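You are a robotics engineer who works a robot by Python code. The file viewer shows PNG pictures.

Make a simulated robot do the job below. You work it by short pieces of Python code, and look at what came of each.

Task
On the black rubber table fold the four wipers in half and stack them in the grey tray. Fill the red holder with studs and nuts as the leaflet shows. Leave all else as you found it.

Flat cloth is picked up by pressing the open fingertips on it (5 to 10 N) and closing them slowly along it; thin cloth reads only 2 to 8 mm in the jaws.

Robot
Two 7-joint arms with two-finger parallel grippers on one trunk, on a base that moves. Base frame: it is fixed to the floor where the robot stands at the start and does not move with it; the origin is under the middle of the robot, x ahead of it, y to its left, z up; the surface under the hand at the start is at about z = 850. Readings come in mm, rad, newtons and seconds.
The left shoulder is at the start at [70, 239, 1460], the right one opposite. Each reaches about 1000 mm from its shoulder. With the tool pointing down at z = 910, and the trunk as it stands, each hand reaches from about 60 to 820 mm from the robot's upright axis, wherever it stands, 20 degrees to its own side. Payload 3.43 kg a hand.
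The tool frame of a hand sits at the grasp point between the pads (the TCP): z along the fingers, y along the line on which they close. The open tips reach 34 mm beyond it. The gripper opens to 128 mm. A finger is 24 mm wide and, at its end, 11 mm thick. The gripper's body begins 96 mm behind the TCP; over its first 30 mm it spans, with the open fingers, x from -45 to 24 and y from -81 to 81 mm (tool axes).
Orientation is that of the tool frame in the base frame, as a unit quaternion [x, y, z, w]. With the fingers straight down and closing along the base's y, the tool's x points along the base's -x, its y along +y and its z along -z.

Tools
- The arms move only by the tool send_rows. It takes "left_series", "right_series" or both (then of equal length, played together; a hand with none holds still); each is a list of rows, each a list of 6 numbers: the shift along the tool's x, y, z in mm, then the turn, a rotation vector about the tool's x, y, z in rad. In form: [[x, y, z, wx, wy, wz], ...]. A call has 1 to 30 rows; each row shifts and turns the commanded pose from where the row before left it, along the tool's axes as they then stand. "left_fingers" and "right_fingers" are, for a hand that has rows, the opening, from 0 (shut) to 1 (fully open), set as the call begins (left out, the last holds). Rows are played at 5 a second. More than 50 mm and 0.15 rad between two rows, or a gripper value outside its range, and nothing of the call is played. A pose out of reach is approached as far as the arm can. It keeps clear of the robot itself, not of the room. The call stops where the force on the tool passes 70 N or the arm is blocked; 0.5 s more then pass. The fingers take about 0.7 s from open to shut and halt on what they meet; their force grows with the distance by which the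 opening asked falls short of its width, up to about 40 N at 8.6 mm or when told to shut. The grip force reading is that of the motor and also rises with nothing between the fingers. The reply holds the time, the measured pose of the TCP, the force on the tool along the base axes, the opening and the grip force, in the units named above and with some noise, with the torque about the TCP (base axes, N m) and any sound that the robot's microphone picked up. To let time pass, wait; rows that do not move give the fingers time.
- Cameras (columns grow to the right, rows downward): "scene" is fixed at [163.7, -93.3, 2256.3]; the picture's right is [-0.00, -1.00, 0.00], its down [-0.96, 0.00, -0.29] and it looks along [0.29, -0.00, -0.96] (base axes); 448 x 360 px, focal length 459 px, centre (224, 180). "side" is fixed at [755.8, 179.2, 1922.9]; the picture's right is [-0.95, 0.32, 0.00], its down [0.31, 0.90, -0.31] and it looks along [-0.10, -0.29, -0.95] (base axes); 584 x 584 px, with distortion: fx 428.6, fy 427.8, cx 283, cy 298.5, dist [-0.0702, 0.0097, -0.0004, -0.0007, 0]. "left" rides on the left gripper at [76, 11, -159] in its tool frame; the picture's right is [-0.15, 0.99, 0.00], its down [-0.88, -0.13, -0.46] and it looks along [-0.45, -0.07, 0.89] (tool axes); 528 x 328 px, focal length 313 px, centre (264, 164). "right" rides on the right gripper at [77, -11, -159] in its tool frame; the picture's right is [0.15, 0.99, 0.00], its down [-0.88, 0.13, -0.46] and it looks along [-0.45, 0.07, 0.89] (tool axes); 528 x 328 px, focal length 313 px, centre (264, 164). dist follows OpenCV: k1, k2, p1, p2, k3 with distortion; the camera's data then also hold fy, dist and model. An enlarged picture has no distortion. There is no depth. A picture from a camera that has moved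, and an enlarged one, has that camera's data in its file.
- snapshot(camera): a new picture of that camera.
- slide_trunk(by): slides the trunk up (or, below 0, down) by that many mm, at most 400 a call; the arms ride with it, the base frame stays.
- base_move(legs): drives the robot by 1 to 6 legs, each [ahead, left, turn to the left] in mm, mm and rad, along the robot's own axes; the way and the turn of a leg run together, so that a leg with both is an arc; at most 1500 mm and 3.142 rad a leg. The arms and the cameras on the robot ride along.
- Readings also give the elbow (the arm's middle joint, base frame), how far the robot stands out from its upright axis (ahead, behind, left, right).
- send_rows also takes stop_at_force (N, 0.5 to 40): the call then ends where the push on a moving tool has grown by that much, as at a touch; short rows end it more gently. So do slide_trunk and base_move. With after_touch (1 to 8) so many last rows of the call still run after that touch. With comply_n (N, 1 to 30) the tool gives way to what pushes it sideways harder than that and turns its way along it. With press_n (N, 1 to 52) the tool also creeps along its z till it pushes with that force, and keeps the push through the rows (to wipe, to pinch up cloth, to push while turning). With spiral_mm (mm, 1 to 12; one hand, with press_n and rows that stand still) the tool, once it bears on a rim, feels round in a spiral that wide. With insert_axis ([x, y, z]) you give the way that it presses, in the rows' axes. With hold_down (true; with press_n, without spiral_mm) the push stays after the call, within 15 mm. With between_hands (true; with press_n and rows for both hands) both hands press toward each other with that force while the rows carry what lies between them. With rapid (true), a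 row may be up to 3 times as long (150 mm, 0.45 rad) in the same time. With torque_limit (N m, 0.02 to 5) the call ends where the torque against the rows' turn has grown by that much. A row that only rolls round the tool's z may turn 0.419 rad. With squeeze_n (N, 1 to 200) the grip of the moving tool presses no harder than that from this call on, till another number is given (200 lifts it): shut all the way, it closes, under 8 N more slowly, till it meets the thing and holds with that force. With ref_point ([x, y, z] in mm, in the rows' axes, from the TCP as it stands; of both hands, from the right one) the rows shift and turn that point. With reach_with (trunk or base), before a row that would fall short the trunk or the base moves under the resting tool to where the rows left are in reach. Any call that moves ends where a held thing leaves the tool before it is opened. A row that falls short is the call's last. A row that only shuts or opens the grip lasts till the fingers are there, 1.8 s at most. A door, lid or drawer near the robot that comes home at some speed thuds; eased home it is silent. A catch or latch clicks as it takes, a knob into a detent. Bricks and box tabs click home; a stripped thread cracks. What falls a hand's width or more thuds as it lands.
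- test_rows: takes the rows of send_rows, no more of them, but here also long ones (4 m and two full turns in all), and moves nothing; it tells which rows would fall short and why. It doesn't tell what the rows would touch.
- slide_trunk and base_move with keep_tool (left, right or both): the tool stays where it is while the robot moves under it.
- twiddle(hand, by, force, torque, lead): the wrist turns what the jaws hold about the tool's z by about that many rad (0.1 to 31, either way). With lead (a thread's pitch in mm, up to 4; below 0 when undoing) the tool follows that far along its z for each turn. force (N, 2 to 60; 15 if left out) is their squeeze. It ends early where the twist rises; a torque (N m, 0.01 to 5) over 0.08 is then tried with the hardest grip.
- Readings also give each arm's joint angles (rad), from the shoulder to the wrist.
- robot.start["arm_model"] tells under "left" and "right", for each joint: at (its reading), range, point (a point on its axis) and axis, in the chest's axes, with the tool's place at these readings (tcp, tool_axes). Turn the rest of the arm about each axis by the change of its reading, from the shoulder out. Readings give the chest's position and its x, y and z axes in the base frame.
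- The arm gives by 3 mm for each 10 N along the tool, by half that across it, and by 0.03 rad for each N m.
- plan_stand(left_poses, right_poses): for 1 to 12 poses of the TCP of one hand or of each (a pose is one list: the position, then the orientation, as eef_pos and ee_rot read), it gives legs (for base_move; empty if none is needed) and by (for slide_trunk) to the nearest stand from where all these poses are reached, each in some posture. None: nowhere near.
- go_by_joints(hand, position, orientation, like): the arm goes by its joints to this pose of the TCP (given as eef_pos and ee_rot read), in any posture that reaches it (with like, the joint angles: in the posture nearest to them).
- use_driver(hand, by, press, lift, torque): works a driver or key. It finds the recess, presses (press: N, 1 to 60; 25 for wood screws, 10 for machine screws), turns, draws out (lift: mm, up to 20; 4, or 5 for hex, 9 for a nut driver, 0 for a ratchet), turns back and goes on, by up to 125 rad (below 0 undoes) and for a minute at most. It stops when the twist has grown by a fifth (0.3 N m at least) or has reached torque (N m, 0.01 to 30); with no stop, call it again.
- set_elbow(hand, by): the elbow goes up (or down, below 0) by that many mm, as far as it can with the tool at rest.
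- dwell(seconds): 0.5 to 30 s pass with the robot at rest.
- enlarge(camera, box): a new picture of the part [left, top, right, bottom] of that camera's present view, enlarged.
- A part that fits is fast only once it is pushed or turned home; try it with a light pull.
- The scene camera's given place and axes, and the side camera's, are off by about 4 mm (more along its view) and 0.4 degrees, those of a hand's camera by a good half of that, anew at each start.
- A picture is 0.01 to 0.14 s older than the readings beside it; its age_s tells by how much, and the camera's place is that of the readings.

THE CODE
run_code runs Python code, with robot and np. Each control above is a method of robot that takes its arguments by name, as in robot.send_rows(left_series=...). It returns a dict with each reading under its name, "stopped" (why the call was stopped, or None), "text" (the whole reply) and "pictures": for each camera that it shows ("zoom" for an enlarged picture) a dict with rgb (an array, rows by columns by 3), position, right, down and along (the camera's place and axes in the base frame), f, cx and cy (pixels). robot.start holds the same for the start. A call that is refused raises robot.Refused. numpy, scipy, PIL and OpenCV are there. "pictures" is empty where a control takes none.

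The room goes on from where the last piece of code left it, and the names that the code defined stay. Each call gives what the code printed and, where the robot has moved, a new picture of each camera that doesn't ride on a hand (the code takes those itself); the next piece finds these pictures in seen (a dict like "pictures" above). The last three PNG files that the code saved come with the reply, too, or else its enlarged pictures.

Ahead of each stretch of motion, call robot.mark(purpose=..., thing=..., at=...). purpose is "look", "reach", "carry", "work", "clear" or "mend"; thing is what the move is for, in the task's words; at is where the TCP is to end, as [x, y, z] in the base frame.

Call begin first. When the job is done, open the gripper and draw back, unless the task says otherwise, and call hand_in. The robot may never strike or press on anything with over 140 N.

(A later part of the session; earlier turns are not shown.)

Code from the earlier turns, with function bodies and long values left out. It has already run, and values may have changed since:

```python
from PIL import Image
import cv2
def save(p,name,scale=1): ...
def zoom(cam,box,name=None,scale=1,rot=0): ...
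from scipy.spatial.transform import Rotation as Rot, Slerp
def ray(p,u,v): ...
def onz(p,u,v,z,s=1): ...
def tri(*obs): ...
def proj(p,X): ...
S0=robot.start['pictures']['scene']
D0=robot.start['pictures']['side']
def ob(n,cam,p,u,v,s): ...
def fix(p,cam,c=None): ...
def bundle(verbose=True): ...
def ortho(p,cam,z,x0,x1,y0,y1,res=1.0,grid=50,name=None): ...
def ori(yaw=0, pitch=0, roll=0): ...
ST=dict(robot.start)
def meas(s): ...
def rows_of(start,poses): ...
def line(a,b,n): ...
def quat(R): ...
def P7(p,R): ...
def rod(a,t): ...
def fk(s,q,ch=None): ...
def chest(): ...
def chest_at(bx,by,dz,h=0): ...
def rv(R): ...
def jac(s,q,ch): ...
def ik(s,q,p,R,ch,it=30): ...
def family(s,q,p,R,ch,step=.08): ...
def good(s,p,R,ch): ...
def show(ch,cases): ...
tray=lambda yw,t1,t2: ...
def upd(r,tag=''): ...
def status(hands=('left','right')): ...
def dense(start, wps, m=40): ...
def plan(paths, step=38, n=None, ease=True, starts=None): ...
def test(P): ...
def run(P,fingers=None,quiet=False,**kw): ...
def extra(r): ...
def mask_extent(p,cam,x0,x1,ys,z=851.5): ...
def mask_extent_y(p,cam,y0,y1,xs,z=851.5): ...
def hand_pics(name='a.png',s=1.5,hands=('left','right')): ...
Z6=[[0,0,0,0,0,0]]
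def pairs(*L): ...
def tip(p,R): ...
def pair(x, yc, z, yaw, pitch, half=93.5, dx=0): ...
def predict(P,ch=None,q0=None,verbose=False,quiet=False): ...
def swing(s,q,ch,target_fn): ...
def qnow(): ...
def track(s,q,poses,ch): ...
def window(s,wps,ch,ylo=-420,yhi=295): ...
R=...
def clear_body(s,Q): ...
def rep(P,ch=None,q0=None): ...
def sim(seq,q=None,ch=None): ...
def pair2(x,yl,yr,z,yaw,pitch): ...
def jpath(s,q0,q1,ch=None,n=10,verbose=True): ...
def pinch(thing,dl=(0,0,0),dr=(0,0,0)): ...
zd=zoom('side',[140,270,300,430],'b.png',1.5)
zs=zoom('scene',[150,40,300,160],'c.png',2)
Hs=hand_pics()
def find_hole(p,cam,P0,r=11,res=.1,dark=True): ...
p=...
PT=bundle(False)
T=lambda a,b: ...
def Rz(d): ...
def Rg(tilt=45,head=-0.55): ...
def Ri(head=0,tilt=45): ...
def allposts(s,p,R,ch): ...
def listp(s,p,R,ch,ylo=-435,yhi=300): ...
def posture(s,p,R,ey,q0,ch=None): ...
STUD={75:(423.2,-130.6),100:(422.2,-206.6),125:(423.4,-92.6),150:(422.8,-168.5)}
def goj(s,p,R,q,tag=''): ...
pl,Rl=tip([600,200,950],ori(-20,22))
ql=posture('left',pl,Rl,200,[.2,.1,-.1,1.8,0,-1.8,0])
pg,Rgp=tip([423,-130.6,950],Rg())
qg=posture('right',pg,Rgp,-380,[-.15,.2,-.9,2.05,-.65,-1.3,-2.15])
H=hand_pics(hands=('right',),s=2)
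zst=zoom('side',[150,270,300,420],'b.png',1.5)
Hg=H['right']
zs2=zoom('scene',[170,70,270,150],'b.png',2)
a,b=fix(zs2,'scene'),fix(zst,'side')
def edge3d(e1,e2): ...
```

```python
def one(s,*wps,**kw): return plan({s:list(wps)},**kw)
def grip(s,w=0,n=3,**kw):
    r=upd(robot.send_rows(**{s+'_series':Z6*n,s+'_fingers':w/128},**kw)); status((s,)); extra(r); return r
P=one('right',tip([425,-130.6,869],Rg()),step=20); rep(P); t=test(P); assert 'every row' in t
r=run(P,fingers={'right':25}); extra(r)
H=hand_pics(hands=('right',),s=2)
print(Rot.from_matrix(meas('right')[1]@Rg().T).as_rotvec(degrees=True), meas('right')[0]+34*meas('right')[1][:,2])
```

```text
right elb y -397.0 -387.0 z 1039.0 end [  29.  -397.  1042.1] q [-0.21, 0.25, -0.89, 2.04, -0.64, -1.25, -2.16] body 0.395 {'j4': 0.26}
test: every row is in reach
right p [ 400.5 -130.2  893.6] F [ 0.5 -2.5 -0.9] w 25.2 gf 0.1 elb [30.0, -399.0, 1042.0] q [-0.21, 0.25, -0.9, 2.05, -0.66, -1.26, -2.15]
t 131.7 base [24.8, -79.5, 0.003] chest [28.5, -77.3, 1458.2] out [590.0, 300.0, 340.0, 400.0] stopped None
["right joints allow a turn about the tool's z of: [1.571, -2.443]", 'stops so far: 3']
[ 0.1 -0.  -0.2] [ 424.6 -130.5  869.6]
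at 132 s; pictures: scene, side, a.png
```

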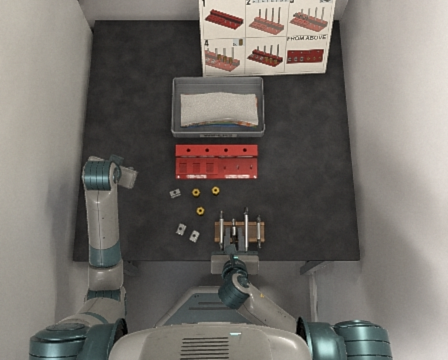

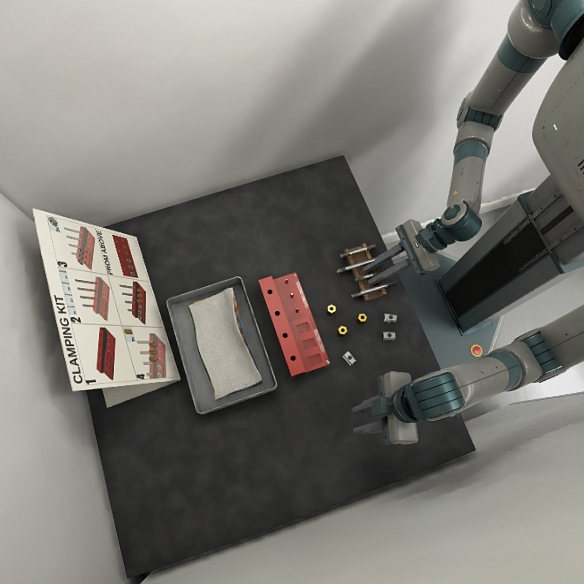

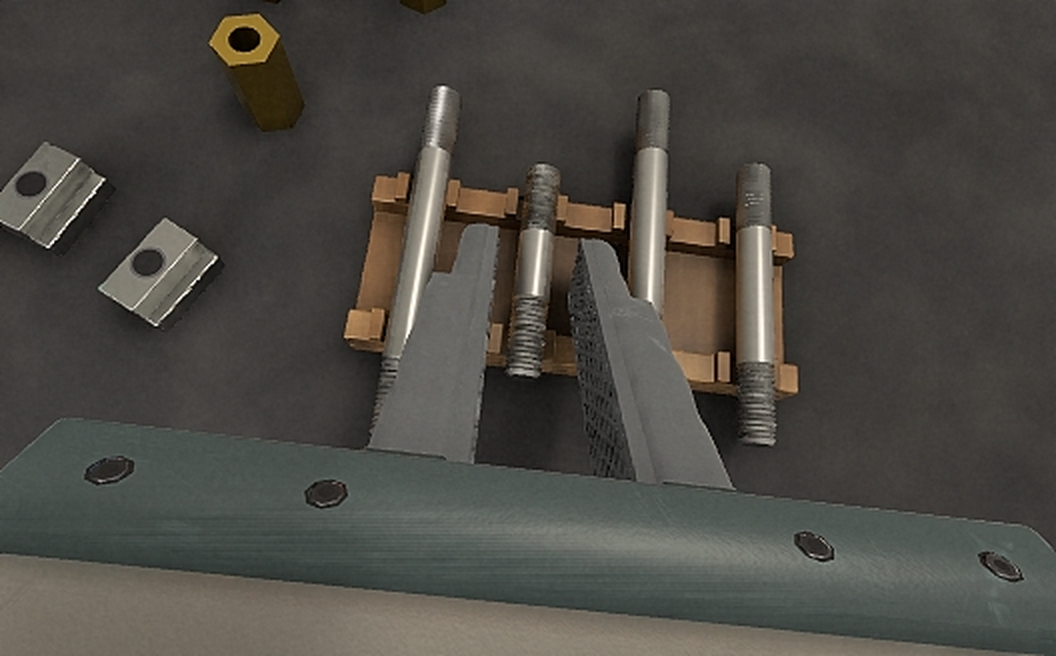

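```python
HOLE={75:PT['h75'].copy(),100:PT['h100'].copy(),125:PT['h125'].copy(),150:PT['h150'].copy()}
def stud_in_tool(L):
    p,R=meas('right'); d=Rz(-0.55)@np.array([1.,0,0]); e=np.array([*STUD[L],874.3])+d*L/2
    t=R.T@(e-p); t[1]=0; dd=R.T@d; dd[1]=0
    return t,dd/np.linalg.norm(dd)
def upright(t,d,head):
    R=Ri(head); v=R@d; ax=np.cross(v,[0,0,-1.]); s=np.linalg.norm(ax)
    return rod(ax/s,np.arcsin(s))@R if s>1e-9 else R
def at_tip(X,R,t): return (np.array(X,float)-R@t,R)
r=grip('right',0,3,squeeze_n=200)
TT,DD=stud_in_tool(75); print(TT,np.round(DD,4).tolist())
robot.mark(purpose='carry',thing='75 mm stud',at=list(map(float,at_tip(HOLE[75]-[0,0,22],upright(TT,DD,15),TT)[0])))
P=one('right',tip([432,-130.6,945],Rg()),step=26); rep(P)
r=run(P); extra(r)
Hh=hand_pics(hands=('right',),s=2)['right']
Ru=upright(TT,DD,15); ph,_=at_tip(HOLE[75]+[0,0,45],Ru,TT); qh=posture('right',ph,Ru,-320,[.45,.08,-.87,1.6,0,-1.1,.4]); print(np.round(qh,2).tolist())
jpath('right',ST['right_joint angles'],qh,n=8)
print([ (lambda f:(f[0]+f[1]@TT).round().tolist())(fk('right',np.array(ST['right_joint angles'])*(1-u)+qh*u,chest())) for u in np.linspace(0,1,9)])
```

```text
right p [ 400.3 -130.   893.3] F [ 0.4 -3.1  1.3] w 10.4 gf 39.6 elb [30.0, -399.0, 1042.0] q [-0.21, 0.25, -0.9, 2.05, -0.66, -1.26, -2.15]
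t 132.6 base [24.8, -79.5, 0.003] chest [28.3, -77.3, 1458.2] out [590.0, 300.0, 340.0, 400.0] stopped None
["right joints allow a turn about the tool's z of: [1.571, -2.443]", 'stops so far: 3']
[29.3  0.  56.2] [0.7068, 0.0, 0.7075]
right elb y -397.0 -386.0 z 1038.0 end [  44.8 -386.2 1038. ] q [-0.17, 0.22, -0.89, 2.24, -0.6, -1.45, -2.3] body 0.394 {'j4': 0.27}
right p [ 408.  -130.3  969. ] F [ 0.4 -2.9 -1.4] w 10.4 gf 39.6 elb [44.0, -387.0, 1039.0] q [-0.18, 0.22, -0.9, 2.24, -0.61, -1.45, -2.3]
t 134.4 base [24.8, -79.5, 0.003] chest [28.6, -77.2, 1459.1] out [590.0, 300.0, 340.0, 390.0] stopped None
["right joints allow a turn about the tool's z of: [1.222, -2.443]", 'stops so far: 3']
[0.53, 0.07, -1.0, 1.62, -0.06, -1.27, 0.81]
  tip [ 427.9 -129.8  946.4] elb [  41.4 -385.8 1039.3] hand y -210.0 -48.0 zmin 1015.0 body 0.39 j6 -1.45
  tip [ 459.2 -106.1  938.8] elb [  78.2 -377.5 1035. ] hand y -194.0 -26.0 zmin 993.0 body 0.37 j6 -1.43
  tip [491.  -83.9 934. ] elb [ 115.3 -369.1 1034.1] hand y -184.0 -16.0 zmin 973.0 body 0.36 j6 -1.41
  tip [523.3 -63.4 932. ] elb [ 152.5 -360.8 1036.6] hand y -182.0 -17.0 zmin 964.0 body 0.34 j6 -1.38
  tip [555.9 -44.6 932.9] elb [ 189.3 -352.4 1042.6] hand y -168.0 -15.0 zmin 967.0 body 0.32 j6 -1.36
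  tip [588.8 -27.5 936.8] elb [ 225.5 -344.  1051.8] hand y -156.0 -2.0 zmin 969.0 body 0.30 j6 -1.34
  tip [621.7 -12.2 943.9] elb [ 260.7 -335.6 1064.4] hand y -138.0 34.0 zmin 983.0 body 0.28 j6 -1.32
  tip [654.6   1.3 954.2] elb [ 294.7 -327.2 1080.1] hand y -108.0 59.0 zmin 1009.0 body 0.29 j6 -1.30
  tip [687.2  13.2 967.8] elb [ 327.1 -318.7 1099. ] hand y -93.0 72.0 zmin 1027.0 body 0.30 j6 -1.27
[[464.0, -130.0, 951.0], [494.0, -116.0, 942.0], [523.0, -102.0, 933.0], [550.0, -87.0, 924.0], [576.0, -71.0, 917.0], [602.0, -52.0, 913.0], [627.0, -32.0, 914.0], [654.0, -10.0, 919.0], [682.0, 12.0, 931.0]]
at 134 s; pictures: scene, side, a.png
```

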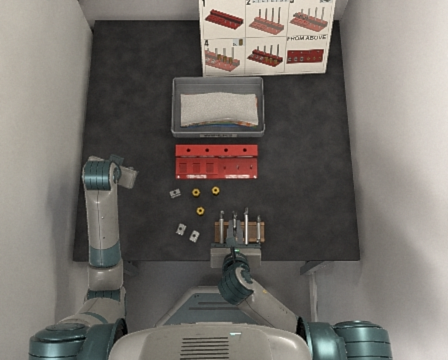

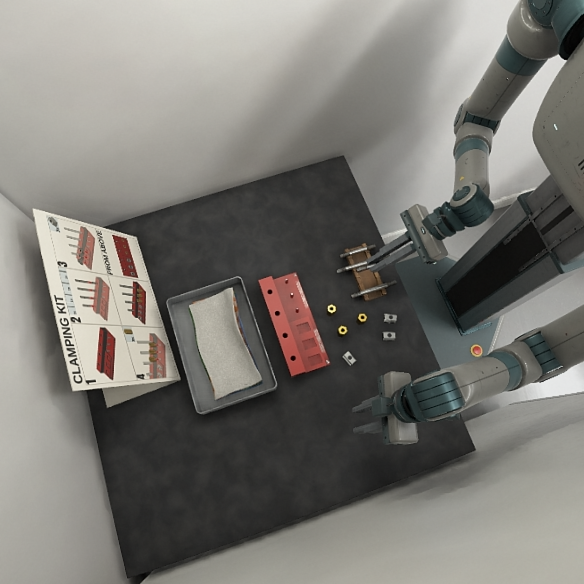

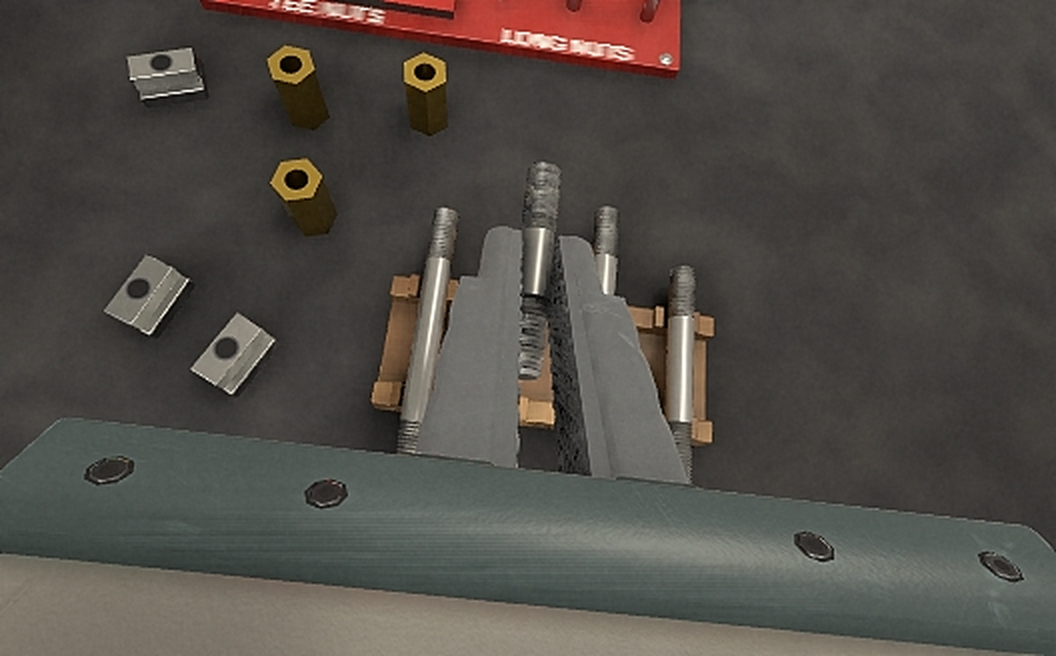

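```python
r=goj('right',ph,Ru,qh)
Hh2=hand_pics(hands=('right',),s=2)['right']
zd=zoom('side',[245,300,320,375],'b.png',1.6); zs=zoom('scene',[160,110,235,170],'c.png',2)
p,R=meas('right'); print('tip',p+R@TT,'dir',np.round(R@DD,4).tolist())
```

```text
Traceback (most recent call last):
  File "code72", line 1, in <module>
    r=goj('right',ph,Ru,qh)
  File "code67", line 2, in goj
    r=upd(robot.go_by_joints(hand=s,position=list(map(float,p)),orientation=quat(R),like=list(map(float,q))),tag); status((s,)); extra(r); return r
          ~~~~~~~~~~~~~~~~~~^^^^^^^^^^^^^^^^^^^^^^^^^^^^^^^^^^^^^^^^^^^^^^^^^^^^^^^^^^^^^^^^^^^^^^^^^^^^^^^^
Refused: it found no way there; nothing moved
at 134 s; pictures: scene, side
```

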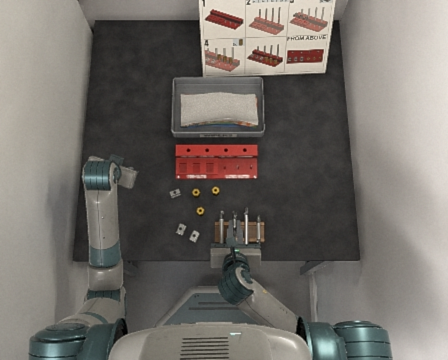

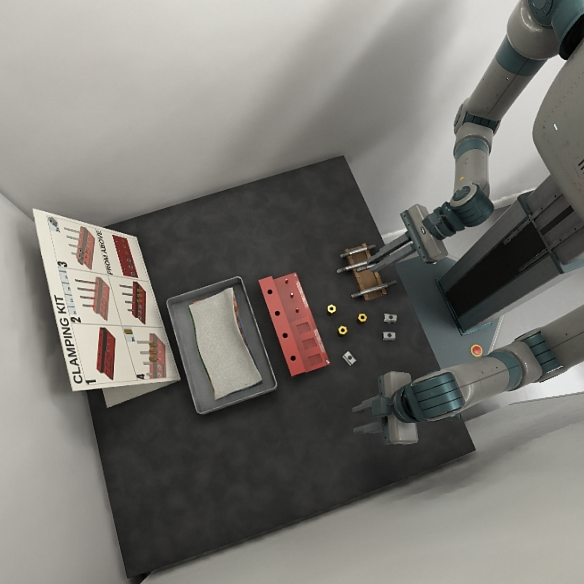

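```python
def jposes(s,q0,q1,n,ch=None):
    return [fk(s,np.array(q0)*(1-u)+np.array(q1)*u,ch or chest())[:2] for u in np.arange(1,n+1)/n]
PP={'right':jposes('right',ST['right_joint angles'],qh,24)}
rr=np.array(rows_of(meas('right'),PP['right'])); print(np.linalg.norm(rr[:,:3],axis=1).max(),np.linalg.norm(rr[:,3:],axis=1).max())
test(PP); rep(PP); predict(PP,verbose=True)
print(robot.plan_stand(right_poses=[P7(ph,Ru)])['text'])
```

```text
13.09569499859365 0.1267152584941949
test: every row is in reach
right elb y -372.0 -10.0 z 1034.0 end [ 165.8   -9.5 1166.4] q [0.14, -0.81, 0.17, 1.62, -0.45, -0.91, -0.53] body -0.637 {'j2': -0.41, 'j4': 0.3}
    0 [ 414.2 -121.9  967.6] [  39.6 -371.9 1037.4] [-0.18, 0.19, -0.86, 2.22, -0.59, -1.41, -2.22]
    1 [ 424.6 -114.4  965.1] [  38.1 -357.4 1035.9] [-0.19, 0.15, -0.82, 2.19, -0.58, -1.38, -2.13]
    2 [ 435.1 -107.1  962.8] [  37.1 -342.2 1034.8] [-0.19, 0.11, -0.78, 2.17, -0.56, -1.34, -2.06]
    3 [445.7 -99.9 960.9] [  36.6 -326.4 1034.2] [-0.19, 0.08, -0.75, 2.14, -0.55, -1.31, -1.98]
    4 [456.3 -92.9 959.3] [  36.6 -310.1 1034. ] [-0.19, 0.04, -0.71, 2.11, -0.53, -1.28, -1.9]
    5 [467. -86. 958.] [  37.1 -293.2 1034.5] [-0.19, -0.01, -0.67, 2.09, -0.52, -1.25, -1.83]
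    6 [477.8 -79.4 957. ] [  38.4 -275.9 1035.6] [-0.19, -0.05, -0.63, 2.06, -0.5, -1.22, -1.76]
    7 [488.6 -72.8 956.3] [  40.3 -258.3 1037.3] [-0.19, -0.09, -0.59, 2.04, -0.49, -1.19, -1.69]
    8 [499.4 -66.5 955.9] [  42.9 -240.4 1039.8] [-0.19, -0.14, -0.55, 2.01, -0.48, -1.16, -1.62]
    9 [510.3 -60.4 955.9] [  46.2 -222.3 1043. ] [-0.18, -0.18, -0.51, 1.98, -0.47, -1.14, -1.55]
    10 [521.2 -54.4 956.2] [  50.3 -204.1 1047.1] [-0.18, -0.23, -0.47, 1.96, -0.45, -1.12, -1.48]
    11 [532.1 -48.6 956.8] [  55.2 -185.9 1051.9] [-0.17, -0.28, -0.43, 1.93, -0.44, -1.09, -1.41]
    12 [543.1 -43.  957.8] [  60.8 -167.8 1057.6] [-0.16, -0.32, -0.39, 1.9, -0.44, -1.07, -1.35]
    13 [554.1 -37.5 959.1] [  67.3 -149.9 1064.1] [-0.14, -0.37, -0.35, 1.88, -0.43, -1.05, -1.28]
    14 [565.1 -32.3 960.8] [  74.4 -132.3 1071.5] [-0.13, -0.42, -0.3, 1.85, -0.42, -1.04, -1.21]
    15 [576.1 -27.2 962.8] [  82.3 -115.2 1079.7] [-0.11, -0.47, -0.26, 1.83, -0.42, -1.02, -1.15]
    16 [587.2 -22.3 965.2] [  90.9  -98.7 1088.7] [-0.09, -0.51, -0.21, 1.8, -0.41, -1.0, -1.08]
    17 [598.2 -17.6 967.9] [ 100.2  -82.9 1098.4] [-0.07, -0.56, -0.16, 1.77, -0.41, -0.99, -1.01]
    18 [609.2 -13.  970.9] [ 110.1  -67.9 1108.8] [-0.05, -0.61, -0.11, 1.75, -0.41, -0.97, -0.94]
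    19 [620.2  -8.7 974.4] [ 120.5  -53.9 1119.7] [-0.02, -0.65, -0.06, 1.72, -0.42, -0.96, -0.86]
    20 [631.2  -4.5 978.2] [ 131.4  -41.  1131.1] [0.02, -0.69, -0.0, 1.7, -0.42, -0.95, -0.78]
    21 [642.2  -0.5 982.4] [ 142.6  -29.3 1142.7] [0.05, -0.74, 0.05, 1.67, -0.43, -0.93, -0.7]
    22 [653.1   3.4 986.9] [ 154.1  -18.8 1154.5] [0.09, -0.77, 0.11, 1.64, -0.44, -0.92, -0.62]
    23 [664.    7.  991.9] [ 165.7   -9.7 1166.2] [0.14, -0.81, 0.17, 1.62, -0.45, -0.91, -0.53]
right elbow y -372.0 -10.0 zmin 1034.0 end [ 165.7   -9.7 1166.2] err 0.3 q [0.14, -0.81, 0.17, 1.62, -0.45, -0.91, -0.53] tight {'j2': -0.41, 'j4': 0.3}
legs: []
by: 0.0
at 134 s; pictures: scene, side
```

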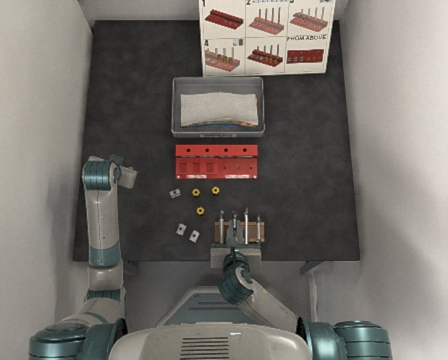

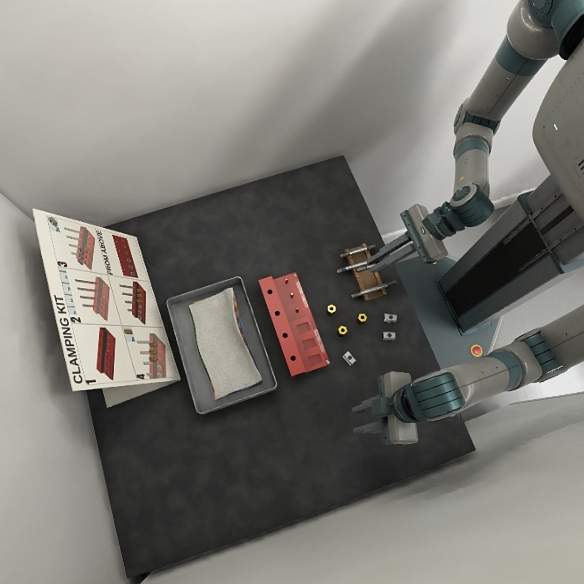

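```python
def try_goj(s,cands):
    for p,R,q in cands:
        try:
            r=goj(s,p,R,q); print('went',p); return r
        except robot.Refused as e: print('refused',p,e)
C=[]
for dz in(70,100):
    p,_=at_tip(HOLE[75]+[0,0,dz],Ru,TT); C.append((p,Ru,posture('right',p,Ru,-320,qh)))
r=try_goj('right',C)
Hh2=hand_pics(hands=('right',),s=2)['right']
p,R=meas('right'); print('tip',p+R@TT,'dir',np.round(R@DD,4).tolist())
```

```text
refused [ 664.     7.  1016.9] it found no way there; nothing moved
refused [ 664.     7.  1046.9] it found no way there; nothing moved
tip [ 468.3 -130.8  949.7] dir [1.0, -0.0071, -0.0045]
at 134 s; pictures: scene, side, a.png
```

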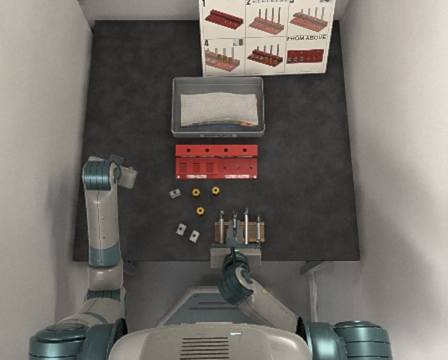

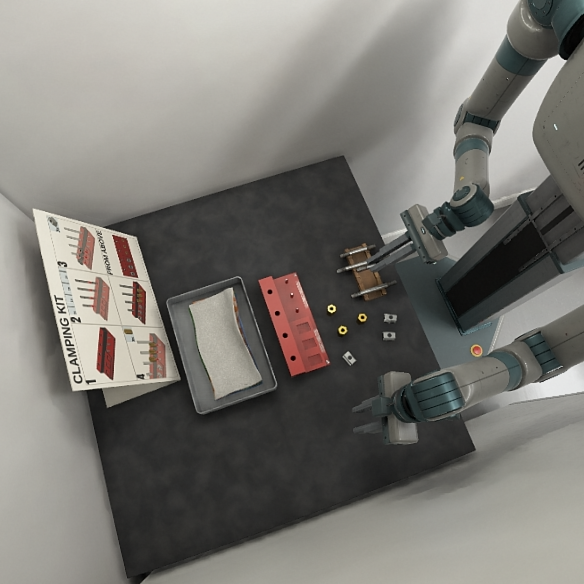

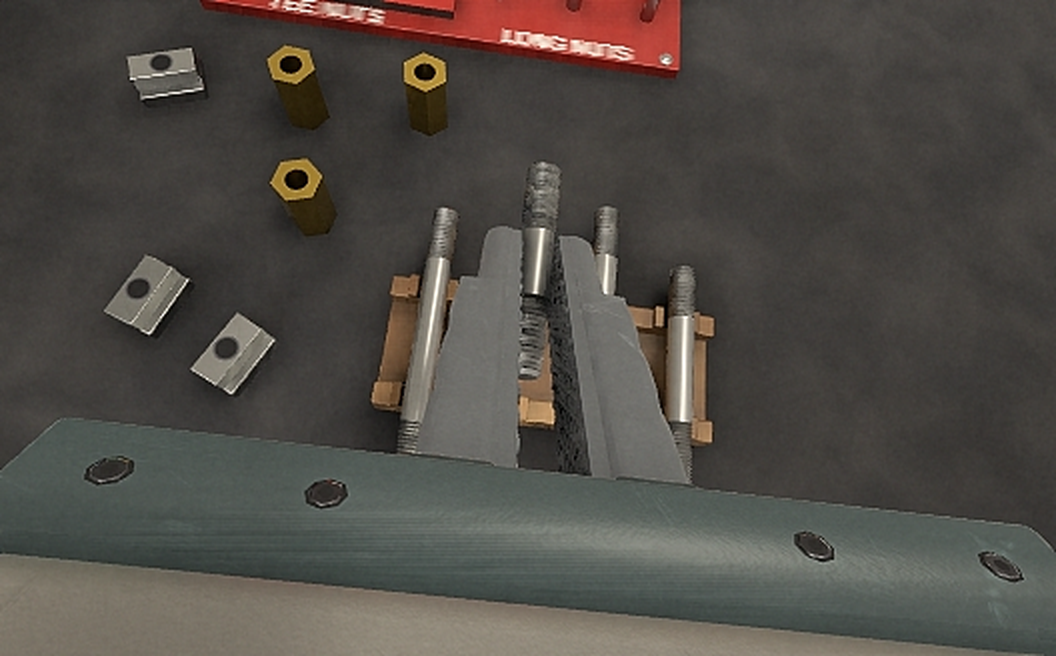

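```python
C=[]
for X in([675,-45,945],[665,-90,960]):
    p,_=at_tip(X,Ru,TT); q=posture('right',p,Ru,-355,qh); print(np.round(q,2).tolist()); C.append((p,Ru,q))
r=try_goj('right',C)
Hh2=hand_pics(hands=('right',),s=2)['right']
p,R=meas('right'); print('tip',p+R@TT,'dir',np.round(R@DD,4).tolist())
```

```text
[0.45, 0.15, -0.87, 1.76, -0.03, -1.31, 0.69]
[0.33, 0.15, -0.69, 1.88, -0.02, -1.34, 0.5]
refused [ 656.6  -49.9 1005.4] it found no way there; nothing moved
refused [ 646.6  -94.9 1020.4] it found no way there; nothing moved
tip [ 468.3 -130.8  949.7] dir [1.0, -0.0071, -0.0045]
at 134 s; pictures: scene, side, a.png
```

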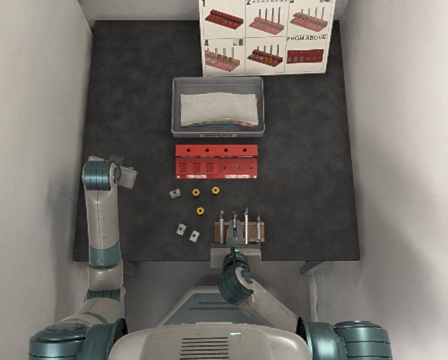

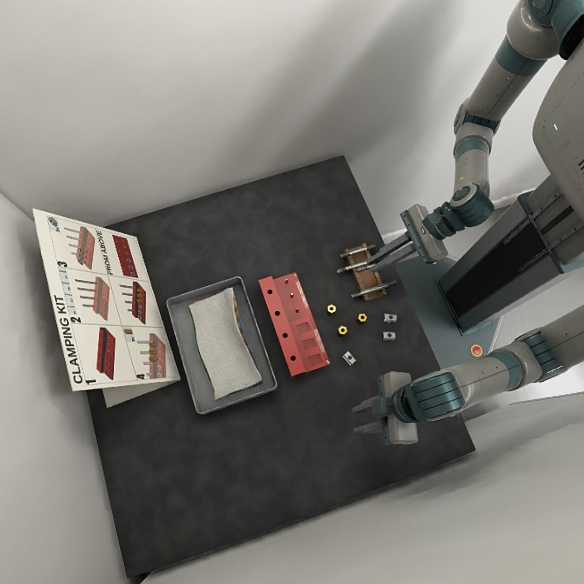

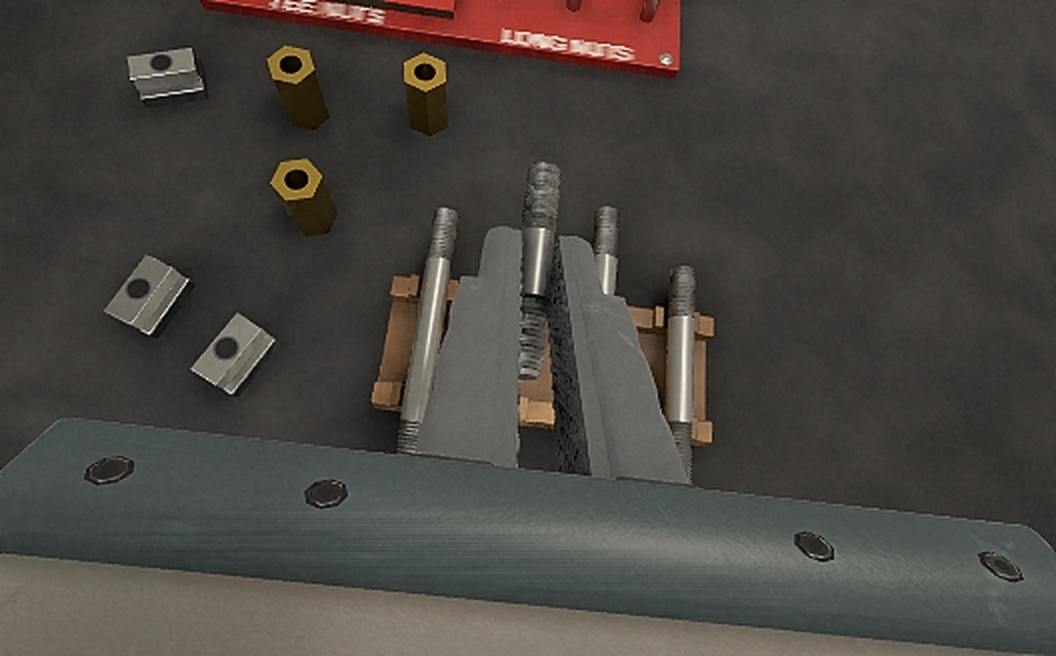

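```python
p,_=at_tip(HOLE[75]+[0,0,70],Ru,TT); qh=posture('right',p,Ru,-330,qh); q0=np.array(ST['right_joint angles'])
C=[]
for u in(.8,.65,.5,.35,.2):
    q=q0*(1-u)+qh*u; p,R=fk('right',q,chest())[:2]; C.append((p,R,q))
r=try_goj('right',C)
p,R=meas('right'); print('tip',p+R@TT,'dir',np.round(R@DD,4).tolist())
```

```text
right p [612.  -10.2 991.5] F [ 0.4 -2.8 -0.9] w 10.4 gf 40.1 elb [289.0, -338.0, 1075.0] q [0.42, 0.12, -1.0, 1.8, -0.14, -1.37, 0.21]
t 138.7 base [24.8, -79.5, 0.003] chest [30.1, -76.9, 1458.3] out [620.0, 300.0, 340.0, 340.0] stopped None
['stops so far: 3']
went [611.8 -10.3 991.1]
tip [638.2 -21.1 934.9] dir [0.1874, -0.374, -0.9083]
at 139 s; pictures: scene, side
```

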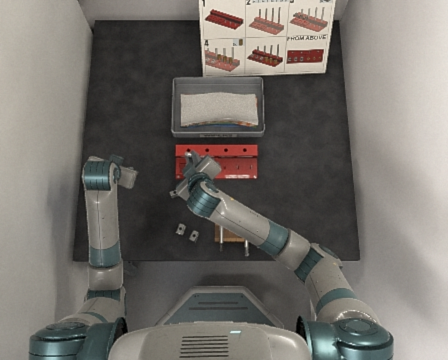

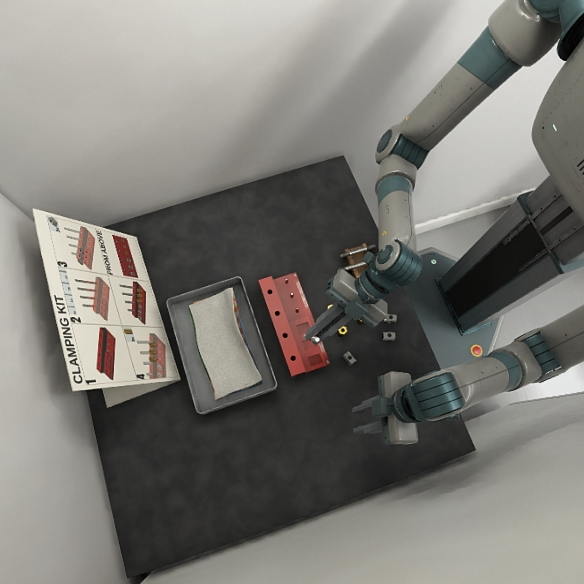

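```python
for hd in(-20,-10,0,15):
    Ru=upright(TT,DD,hd); P=one('right',at_tip(HOLE[75]+[-3,-2,22],Ru,TT),at_tip(HOLE[75]+[0,0,6],Ru,TT),step=25); print(hd,len(P['right'])); rep(P); test(P)
```

```text
-20 17
right elb y -333.0 -162.0 z 1067.0 end [ 267.6 -161.7 1096.4] q [0.38, -0.31, -0.72, 1.25, -0.68, -1.39, 1.14] body -0.135 {'j2': 0.09}
test: every row is in reach
-10 15
right elb y -333.0 -192.0 z 1067.0 end [ 260.6 -192.4 1081.7] q [0.35, -0.24, -0.74, 1.36, -0.57, -1.32, 0.98] body -0.066 {'j2': 0.16}
test: every row is in reach
0 13
right elb y -333.0 -224.0 z 1068.0 end [ 259.1 -224.3 1072.2] q [0.34, -0.16, -0.75, 1.45, -0.43, -1.25, 0.82] body 0.010 {'j2': 0.24}
test: every row is in reach
15 10
right elb y -334.0 -273.0 z 1067.0 end [ 267.2 -273.1 1067.4] q [0.36, -0.04, -0.77, 1.54, -0.19, -1.15, 0.59] body 0.128 {}
test: every row is in reach
at 139 s; pictures: scene, side
```

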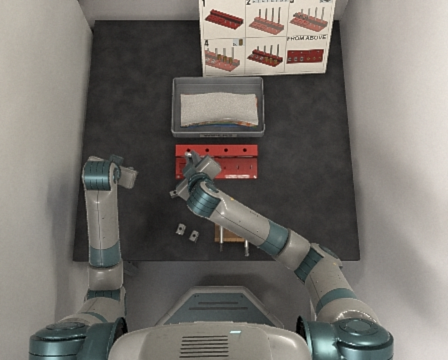

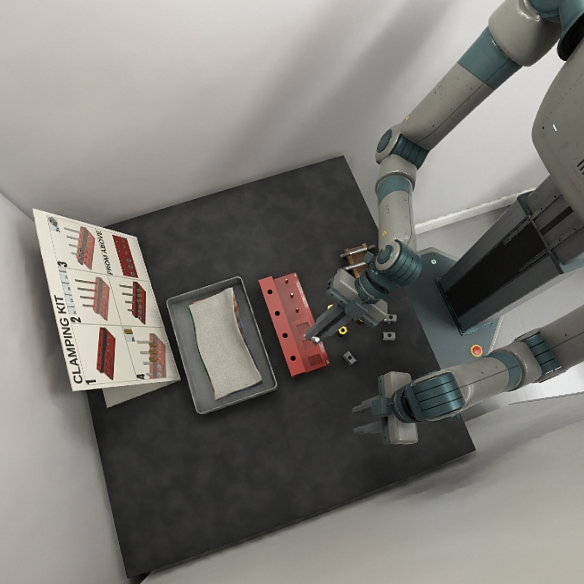

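```python
def stud_view(L,TT,DD):
    global Hh2,zd,zs
    X=HOLE[L]; p,R=meas('right'); e=p+R@TT; d=R@DD
    Hr=robot.snapshot(camera='right')['pictures']['right']
    u=proj(fix(Hr,'right'),X+[0,0,10])[0]; Hh2=zoom('right',[int(u[0])-66,int(u[1])-41,int(u[0])+66,int(u[1])+41])
    u=proj(fix(D0,'side'),X+[0,0,15])[0]; zd=zoom('side',[int(u[0])-30,int(u[1])-30,int(u[0])+30,int(u[1])+30])
    u=proj(fix(S0,'scene'),X+[0,0,15])[0]; zs=zoom('scene',[int(u[0])-25,int(u[1])-20,int(u[0])+25,int(u[1])+20])
    a=np.linspace(0,2*np.pi,24,endpoint=False); circ=np.stack([np.cos(a),np.sin(a),0*a],1)
    for pic,c,nm,s in((Hh2,'right','a.png',2),(zd,'side','b.png',1.6),(zs,'scene','c.png',2)):
        im=np.array(Image.fromarray(pic['rgb']).resize((int(pic['rgb'].shape[1]*s),int(pic['rgb'].shape[0]*s)),Image.LANCZOS)); q=fix(pic,c)
        for pts,col in((X+6.5*circ,(0,255,0)),(e+5.9*circ,(0,255,255)),(e-d*L+5.9*circ,(255,255,0))):
            for uv in proj(q,pts)*s: cv2.circle(im,(int(round(uv[0]-.5)),int(round(uv[1]-.5))),1,col,-1)
        save(im,nm)
    print('tip-hole',e-X,'dir',np.round(d,4).tolist())
Ru=upright(TT,DD,30); P=one('right',at_tip(HOLE[75]+[-4,-3,24],Ru,TT),at_tip(HOLE[75]+[0,0,5],Ru,TT),step=22); rep(P); t=test(P); assert 'every row' in t
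r=run(P); extra(r)
stud_view(75,TT,DD)
```

```text
right elb y -336.0 -320.0 z 1074.0 end [ 286.7 -320.4 1074.3] q [0.41, 0.07, -0.8, 1.56, 0.1, -1.05, 0.34] body 0.256 {}
test: every row is in reach
right p [665.6   2.4 952. ] F [ 0.6 -2.7  0.3] w 10.4 gf 40.4 elb [283.0, -321.0, 1072.0] q [0.4, 0.07, -0.8, 1.58, 0.08, -1.05, 0.34]
t 141.3 base [24.8, -79.5, 0.003] chest [30.3, -76.8, 1458.3] out [680.0, 300.0, 340.0, 320.0] stopped None
["right joints allow a turn about the tool's z of: [0.698, -5.236]", 'stops so far: 3']
tip-hole [-0.1 -0.1  5.2] dir [0.0038, -0.0015, -1.0]
at 141 s; pictures: scene, side, a.png, b.png, c.png
```

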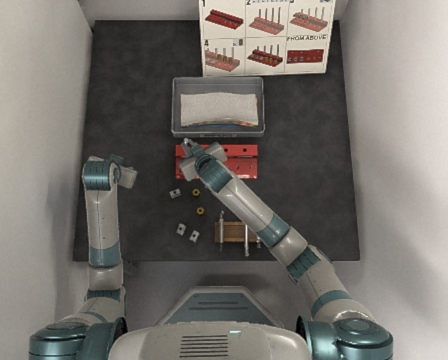

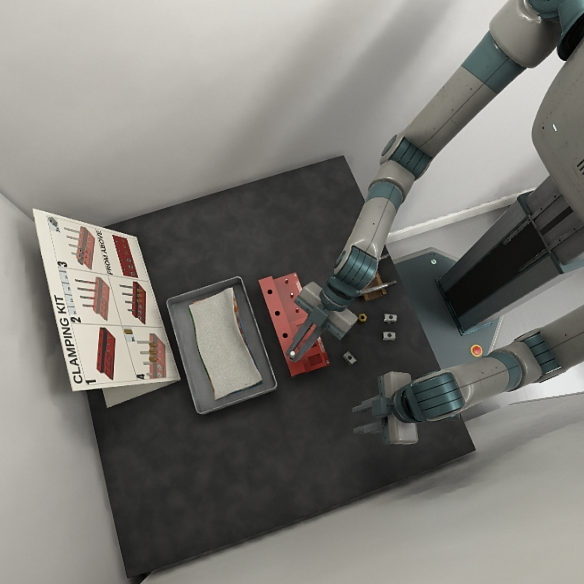

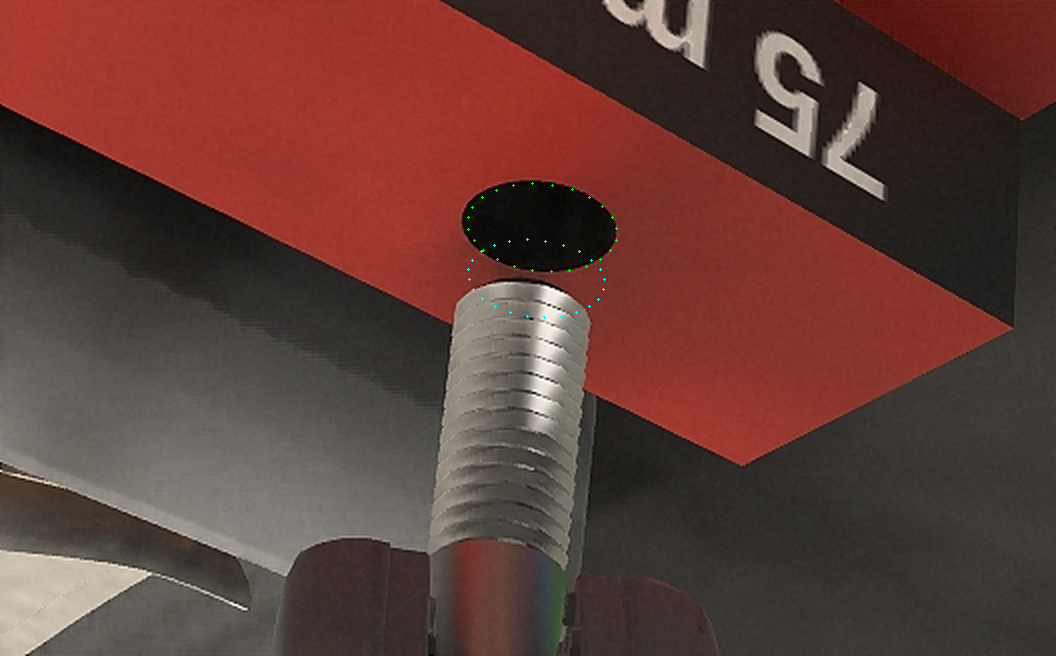

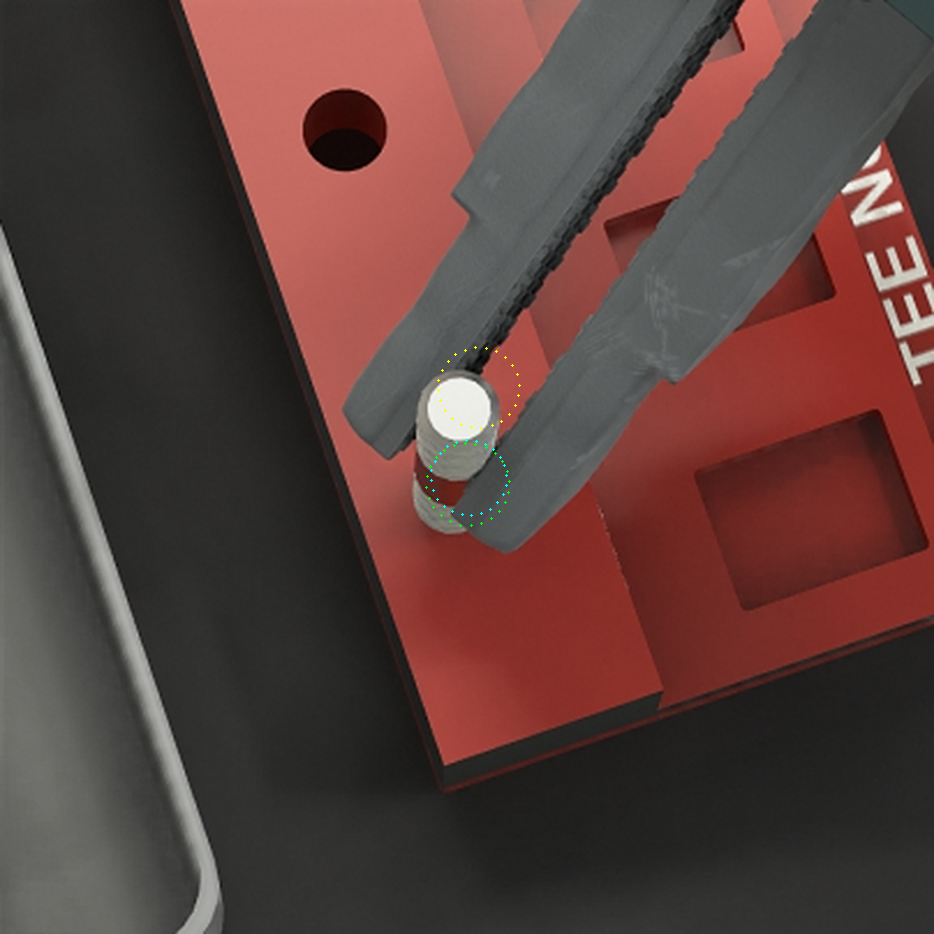

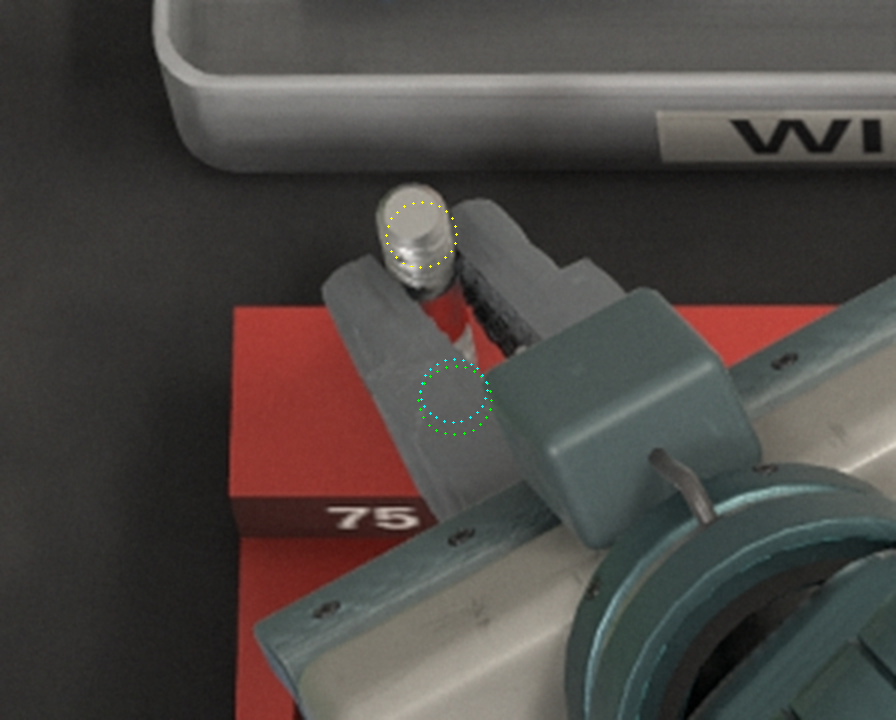

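```python
a,b,c=fix(Hh2,'right'),fix(zd,'side'),fix(zs,'scene'); p,R=meas('right')
top,res=tri((b,459,408,1.6),(c,413,211,2)); print('top',top,res,'model',p+R@(TT-75*DD))
bot,res=tri((a,521,320,2),(b,452,495,1.6)); print('bottom ring',bot,res,'model',p+R@(TT-1.3*DD))
print('tool frame',R.T@(top-p),R.T@(bot-p),TT-75*DD,TT-1.3*DD)
print('hole by hand cam',onz(a,539,225,886.5,2),' hole100 by side',onz(b,345,130,886.5,1.6),HOLE[75],HOLE[100])
print('junction',tri((a,499,580,2),(b,453,462,1.6)))
print('length',np.linalg.norm(top-bot),'dir',np.round((bot-top)/np.linalg.norm(top-bot),4).tolist())
```

```text
top [685.9  13.7 967.4] [0.3, 0.3] model [682.   11.9 966.6]
bottom ring [686.   13.5 893.2] [0.3, 0.3] model [682.3  11.8 892.9]
tool frame [-27.3  -0.5   5.5] [25.3 -0.4 57.9] [-23.8   0.    3.1] [28.3  0.  55.2]
hole by hand cam [682.   11.3 886.5]  hole100 by side [682.2 -48.2 886.5] [682.4  11.9 886.5] [682.3 -48.3 886.4]
junction (array([685.6,  13.3, 918.7]), [0.3, 0.3])
length 74.19693724896383 dir [0.001, -0.0022, -1.0]
at 141 s; pictures: none, as the robot has not moved
```

```python
TT=np.array([26.2,-0.4,58.8])
def insert(L,TT,depth,hole=None):
    X=HOLE[L] if hole is None else hole; p,R=meas('right'); e=p+R@TT
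    W=[(p+np.array([X[0]-e[0],X[1]-e[1],X[2]+3-e[2]]),R)]; W=W*2
    z=3
    for dz in [3,3]+[5]*10:
        z=max(z-dz,-depth); W.append((W[0][0]+[0,0,z-3],R))
        if z<=-depth: break
    r=run({'right':W},stop_at_force=8); extra(r); p,R=meas('right'); print('tip-hole',p+R@TT-X); return r
robot.mark(purpose='carry',thing='75 mm stud',at=list(map(float,at_tip(HOLE[75]-[0,0,23],Ru,TT)[0])))
r=insert(75,TT,23,np.array([682.2,11.7,886.5]))
stud_view(75,TT,DD)
```

```text
right p [661.9   1.  923.6] F [ 0.8 -2.8  0.2] w 10.4 gf 40.5 elb [274.0, -321.0, 1067.0] q [0.37, 0.06, -0.8, 1.52, 0.06, -0.98, 0.34]
t 143.4 base [24.8, -79.5, 0.003] chest [30.3, -76.8, 1458.3] out [670.0, 300.0, 340.0, 320.0] stopped None
["right joints allow a turn about the tool's z of: [0.698, -5.236]", 'stops so far: 3']
tip-hole [  0.1   0.4 -23. ]
tip-hole [ -0.1   0.2 -22.9] dir [0.0038, -0.0015, -1.0]
at 143 s; pictures: scene, side, a.png, b.png, c.png
```

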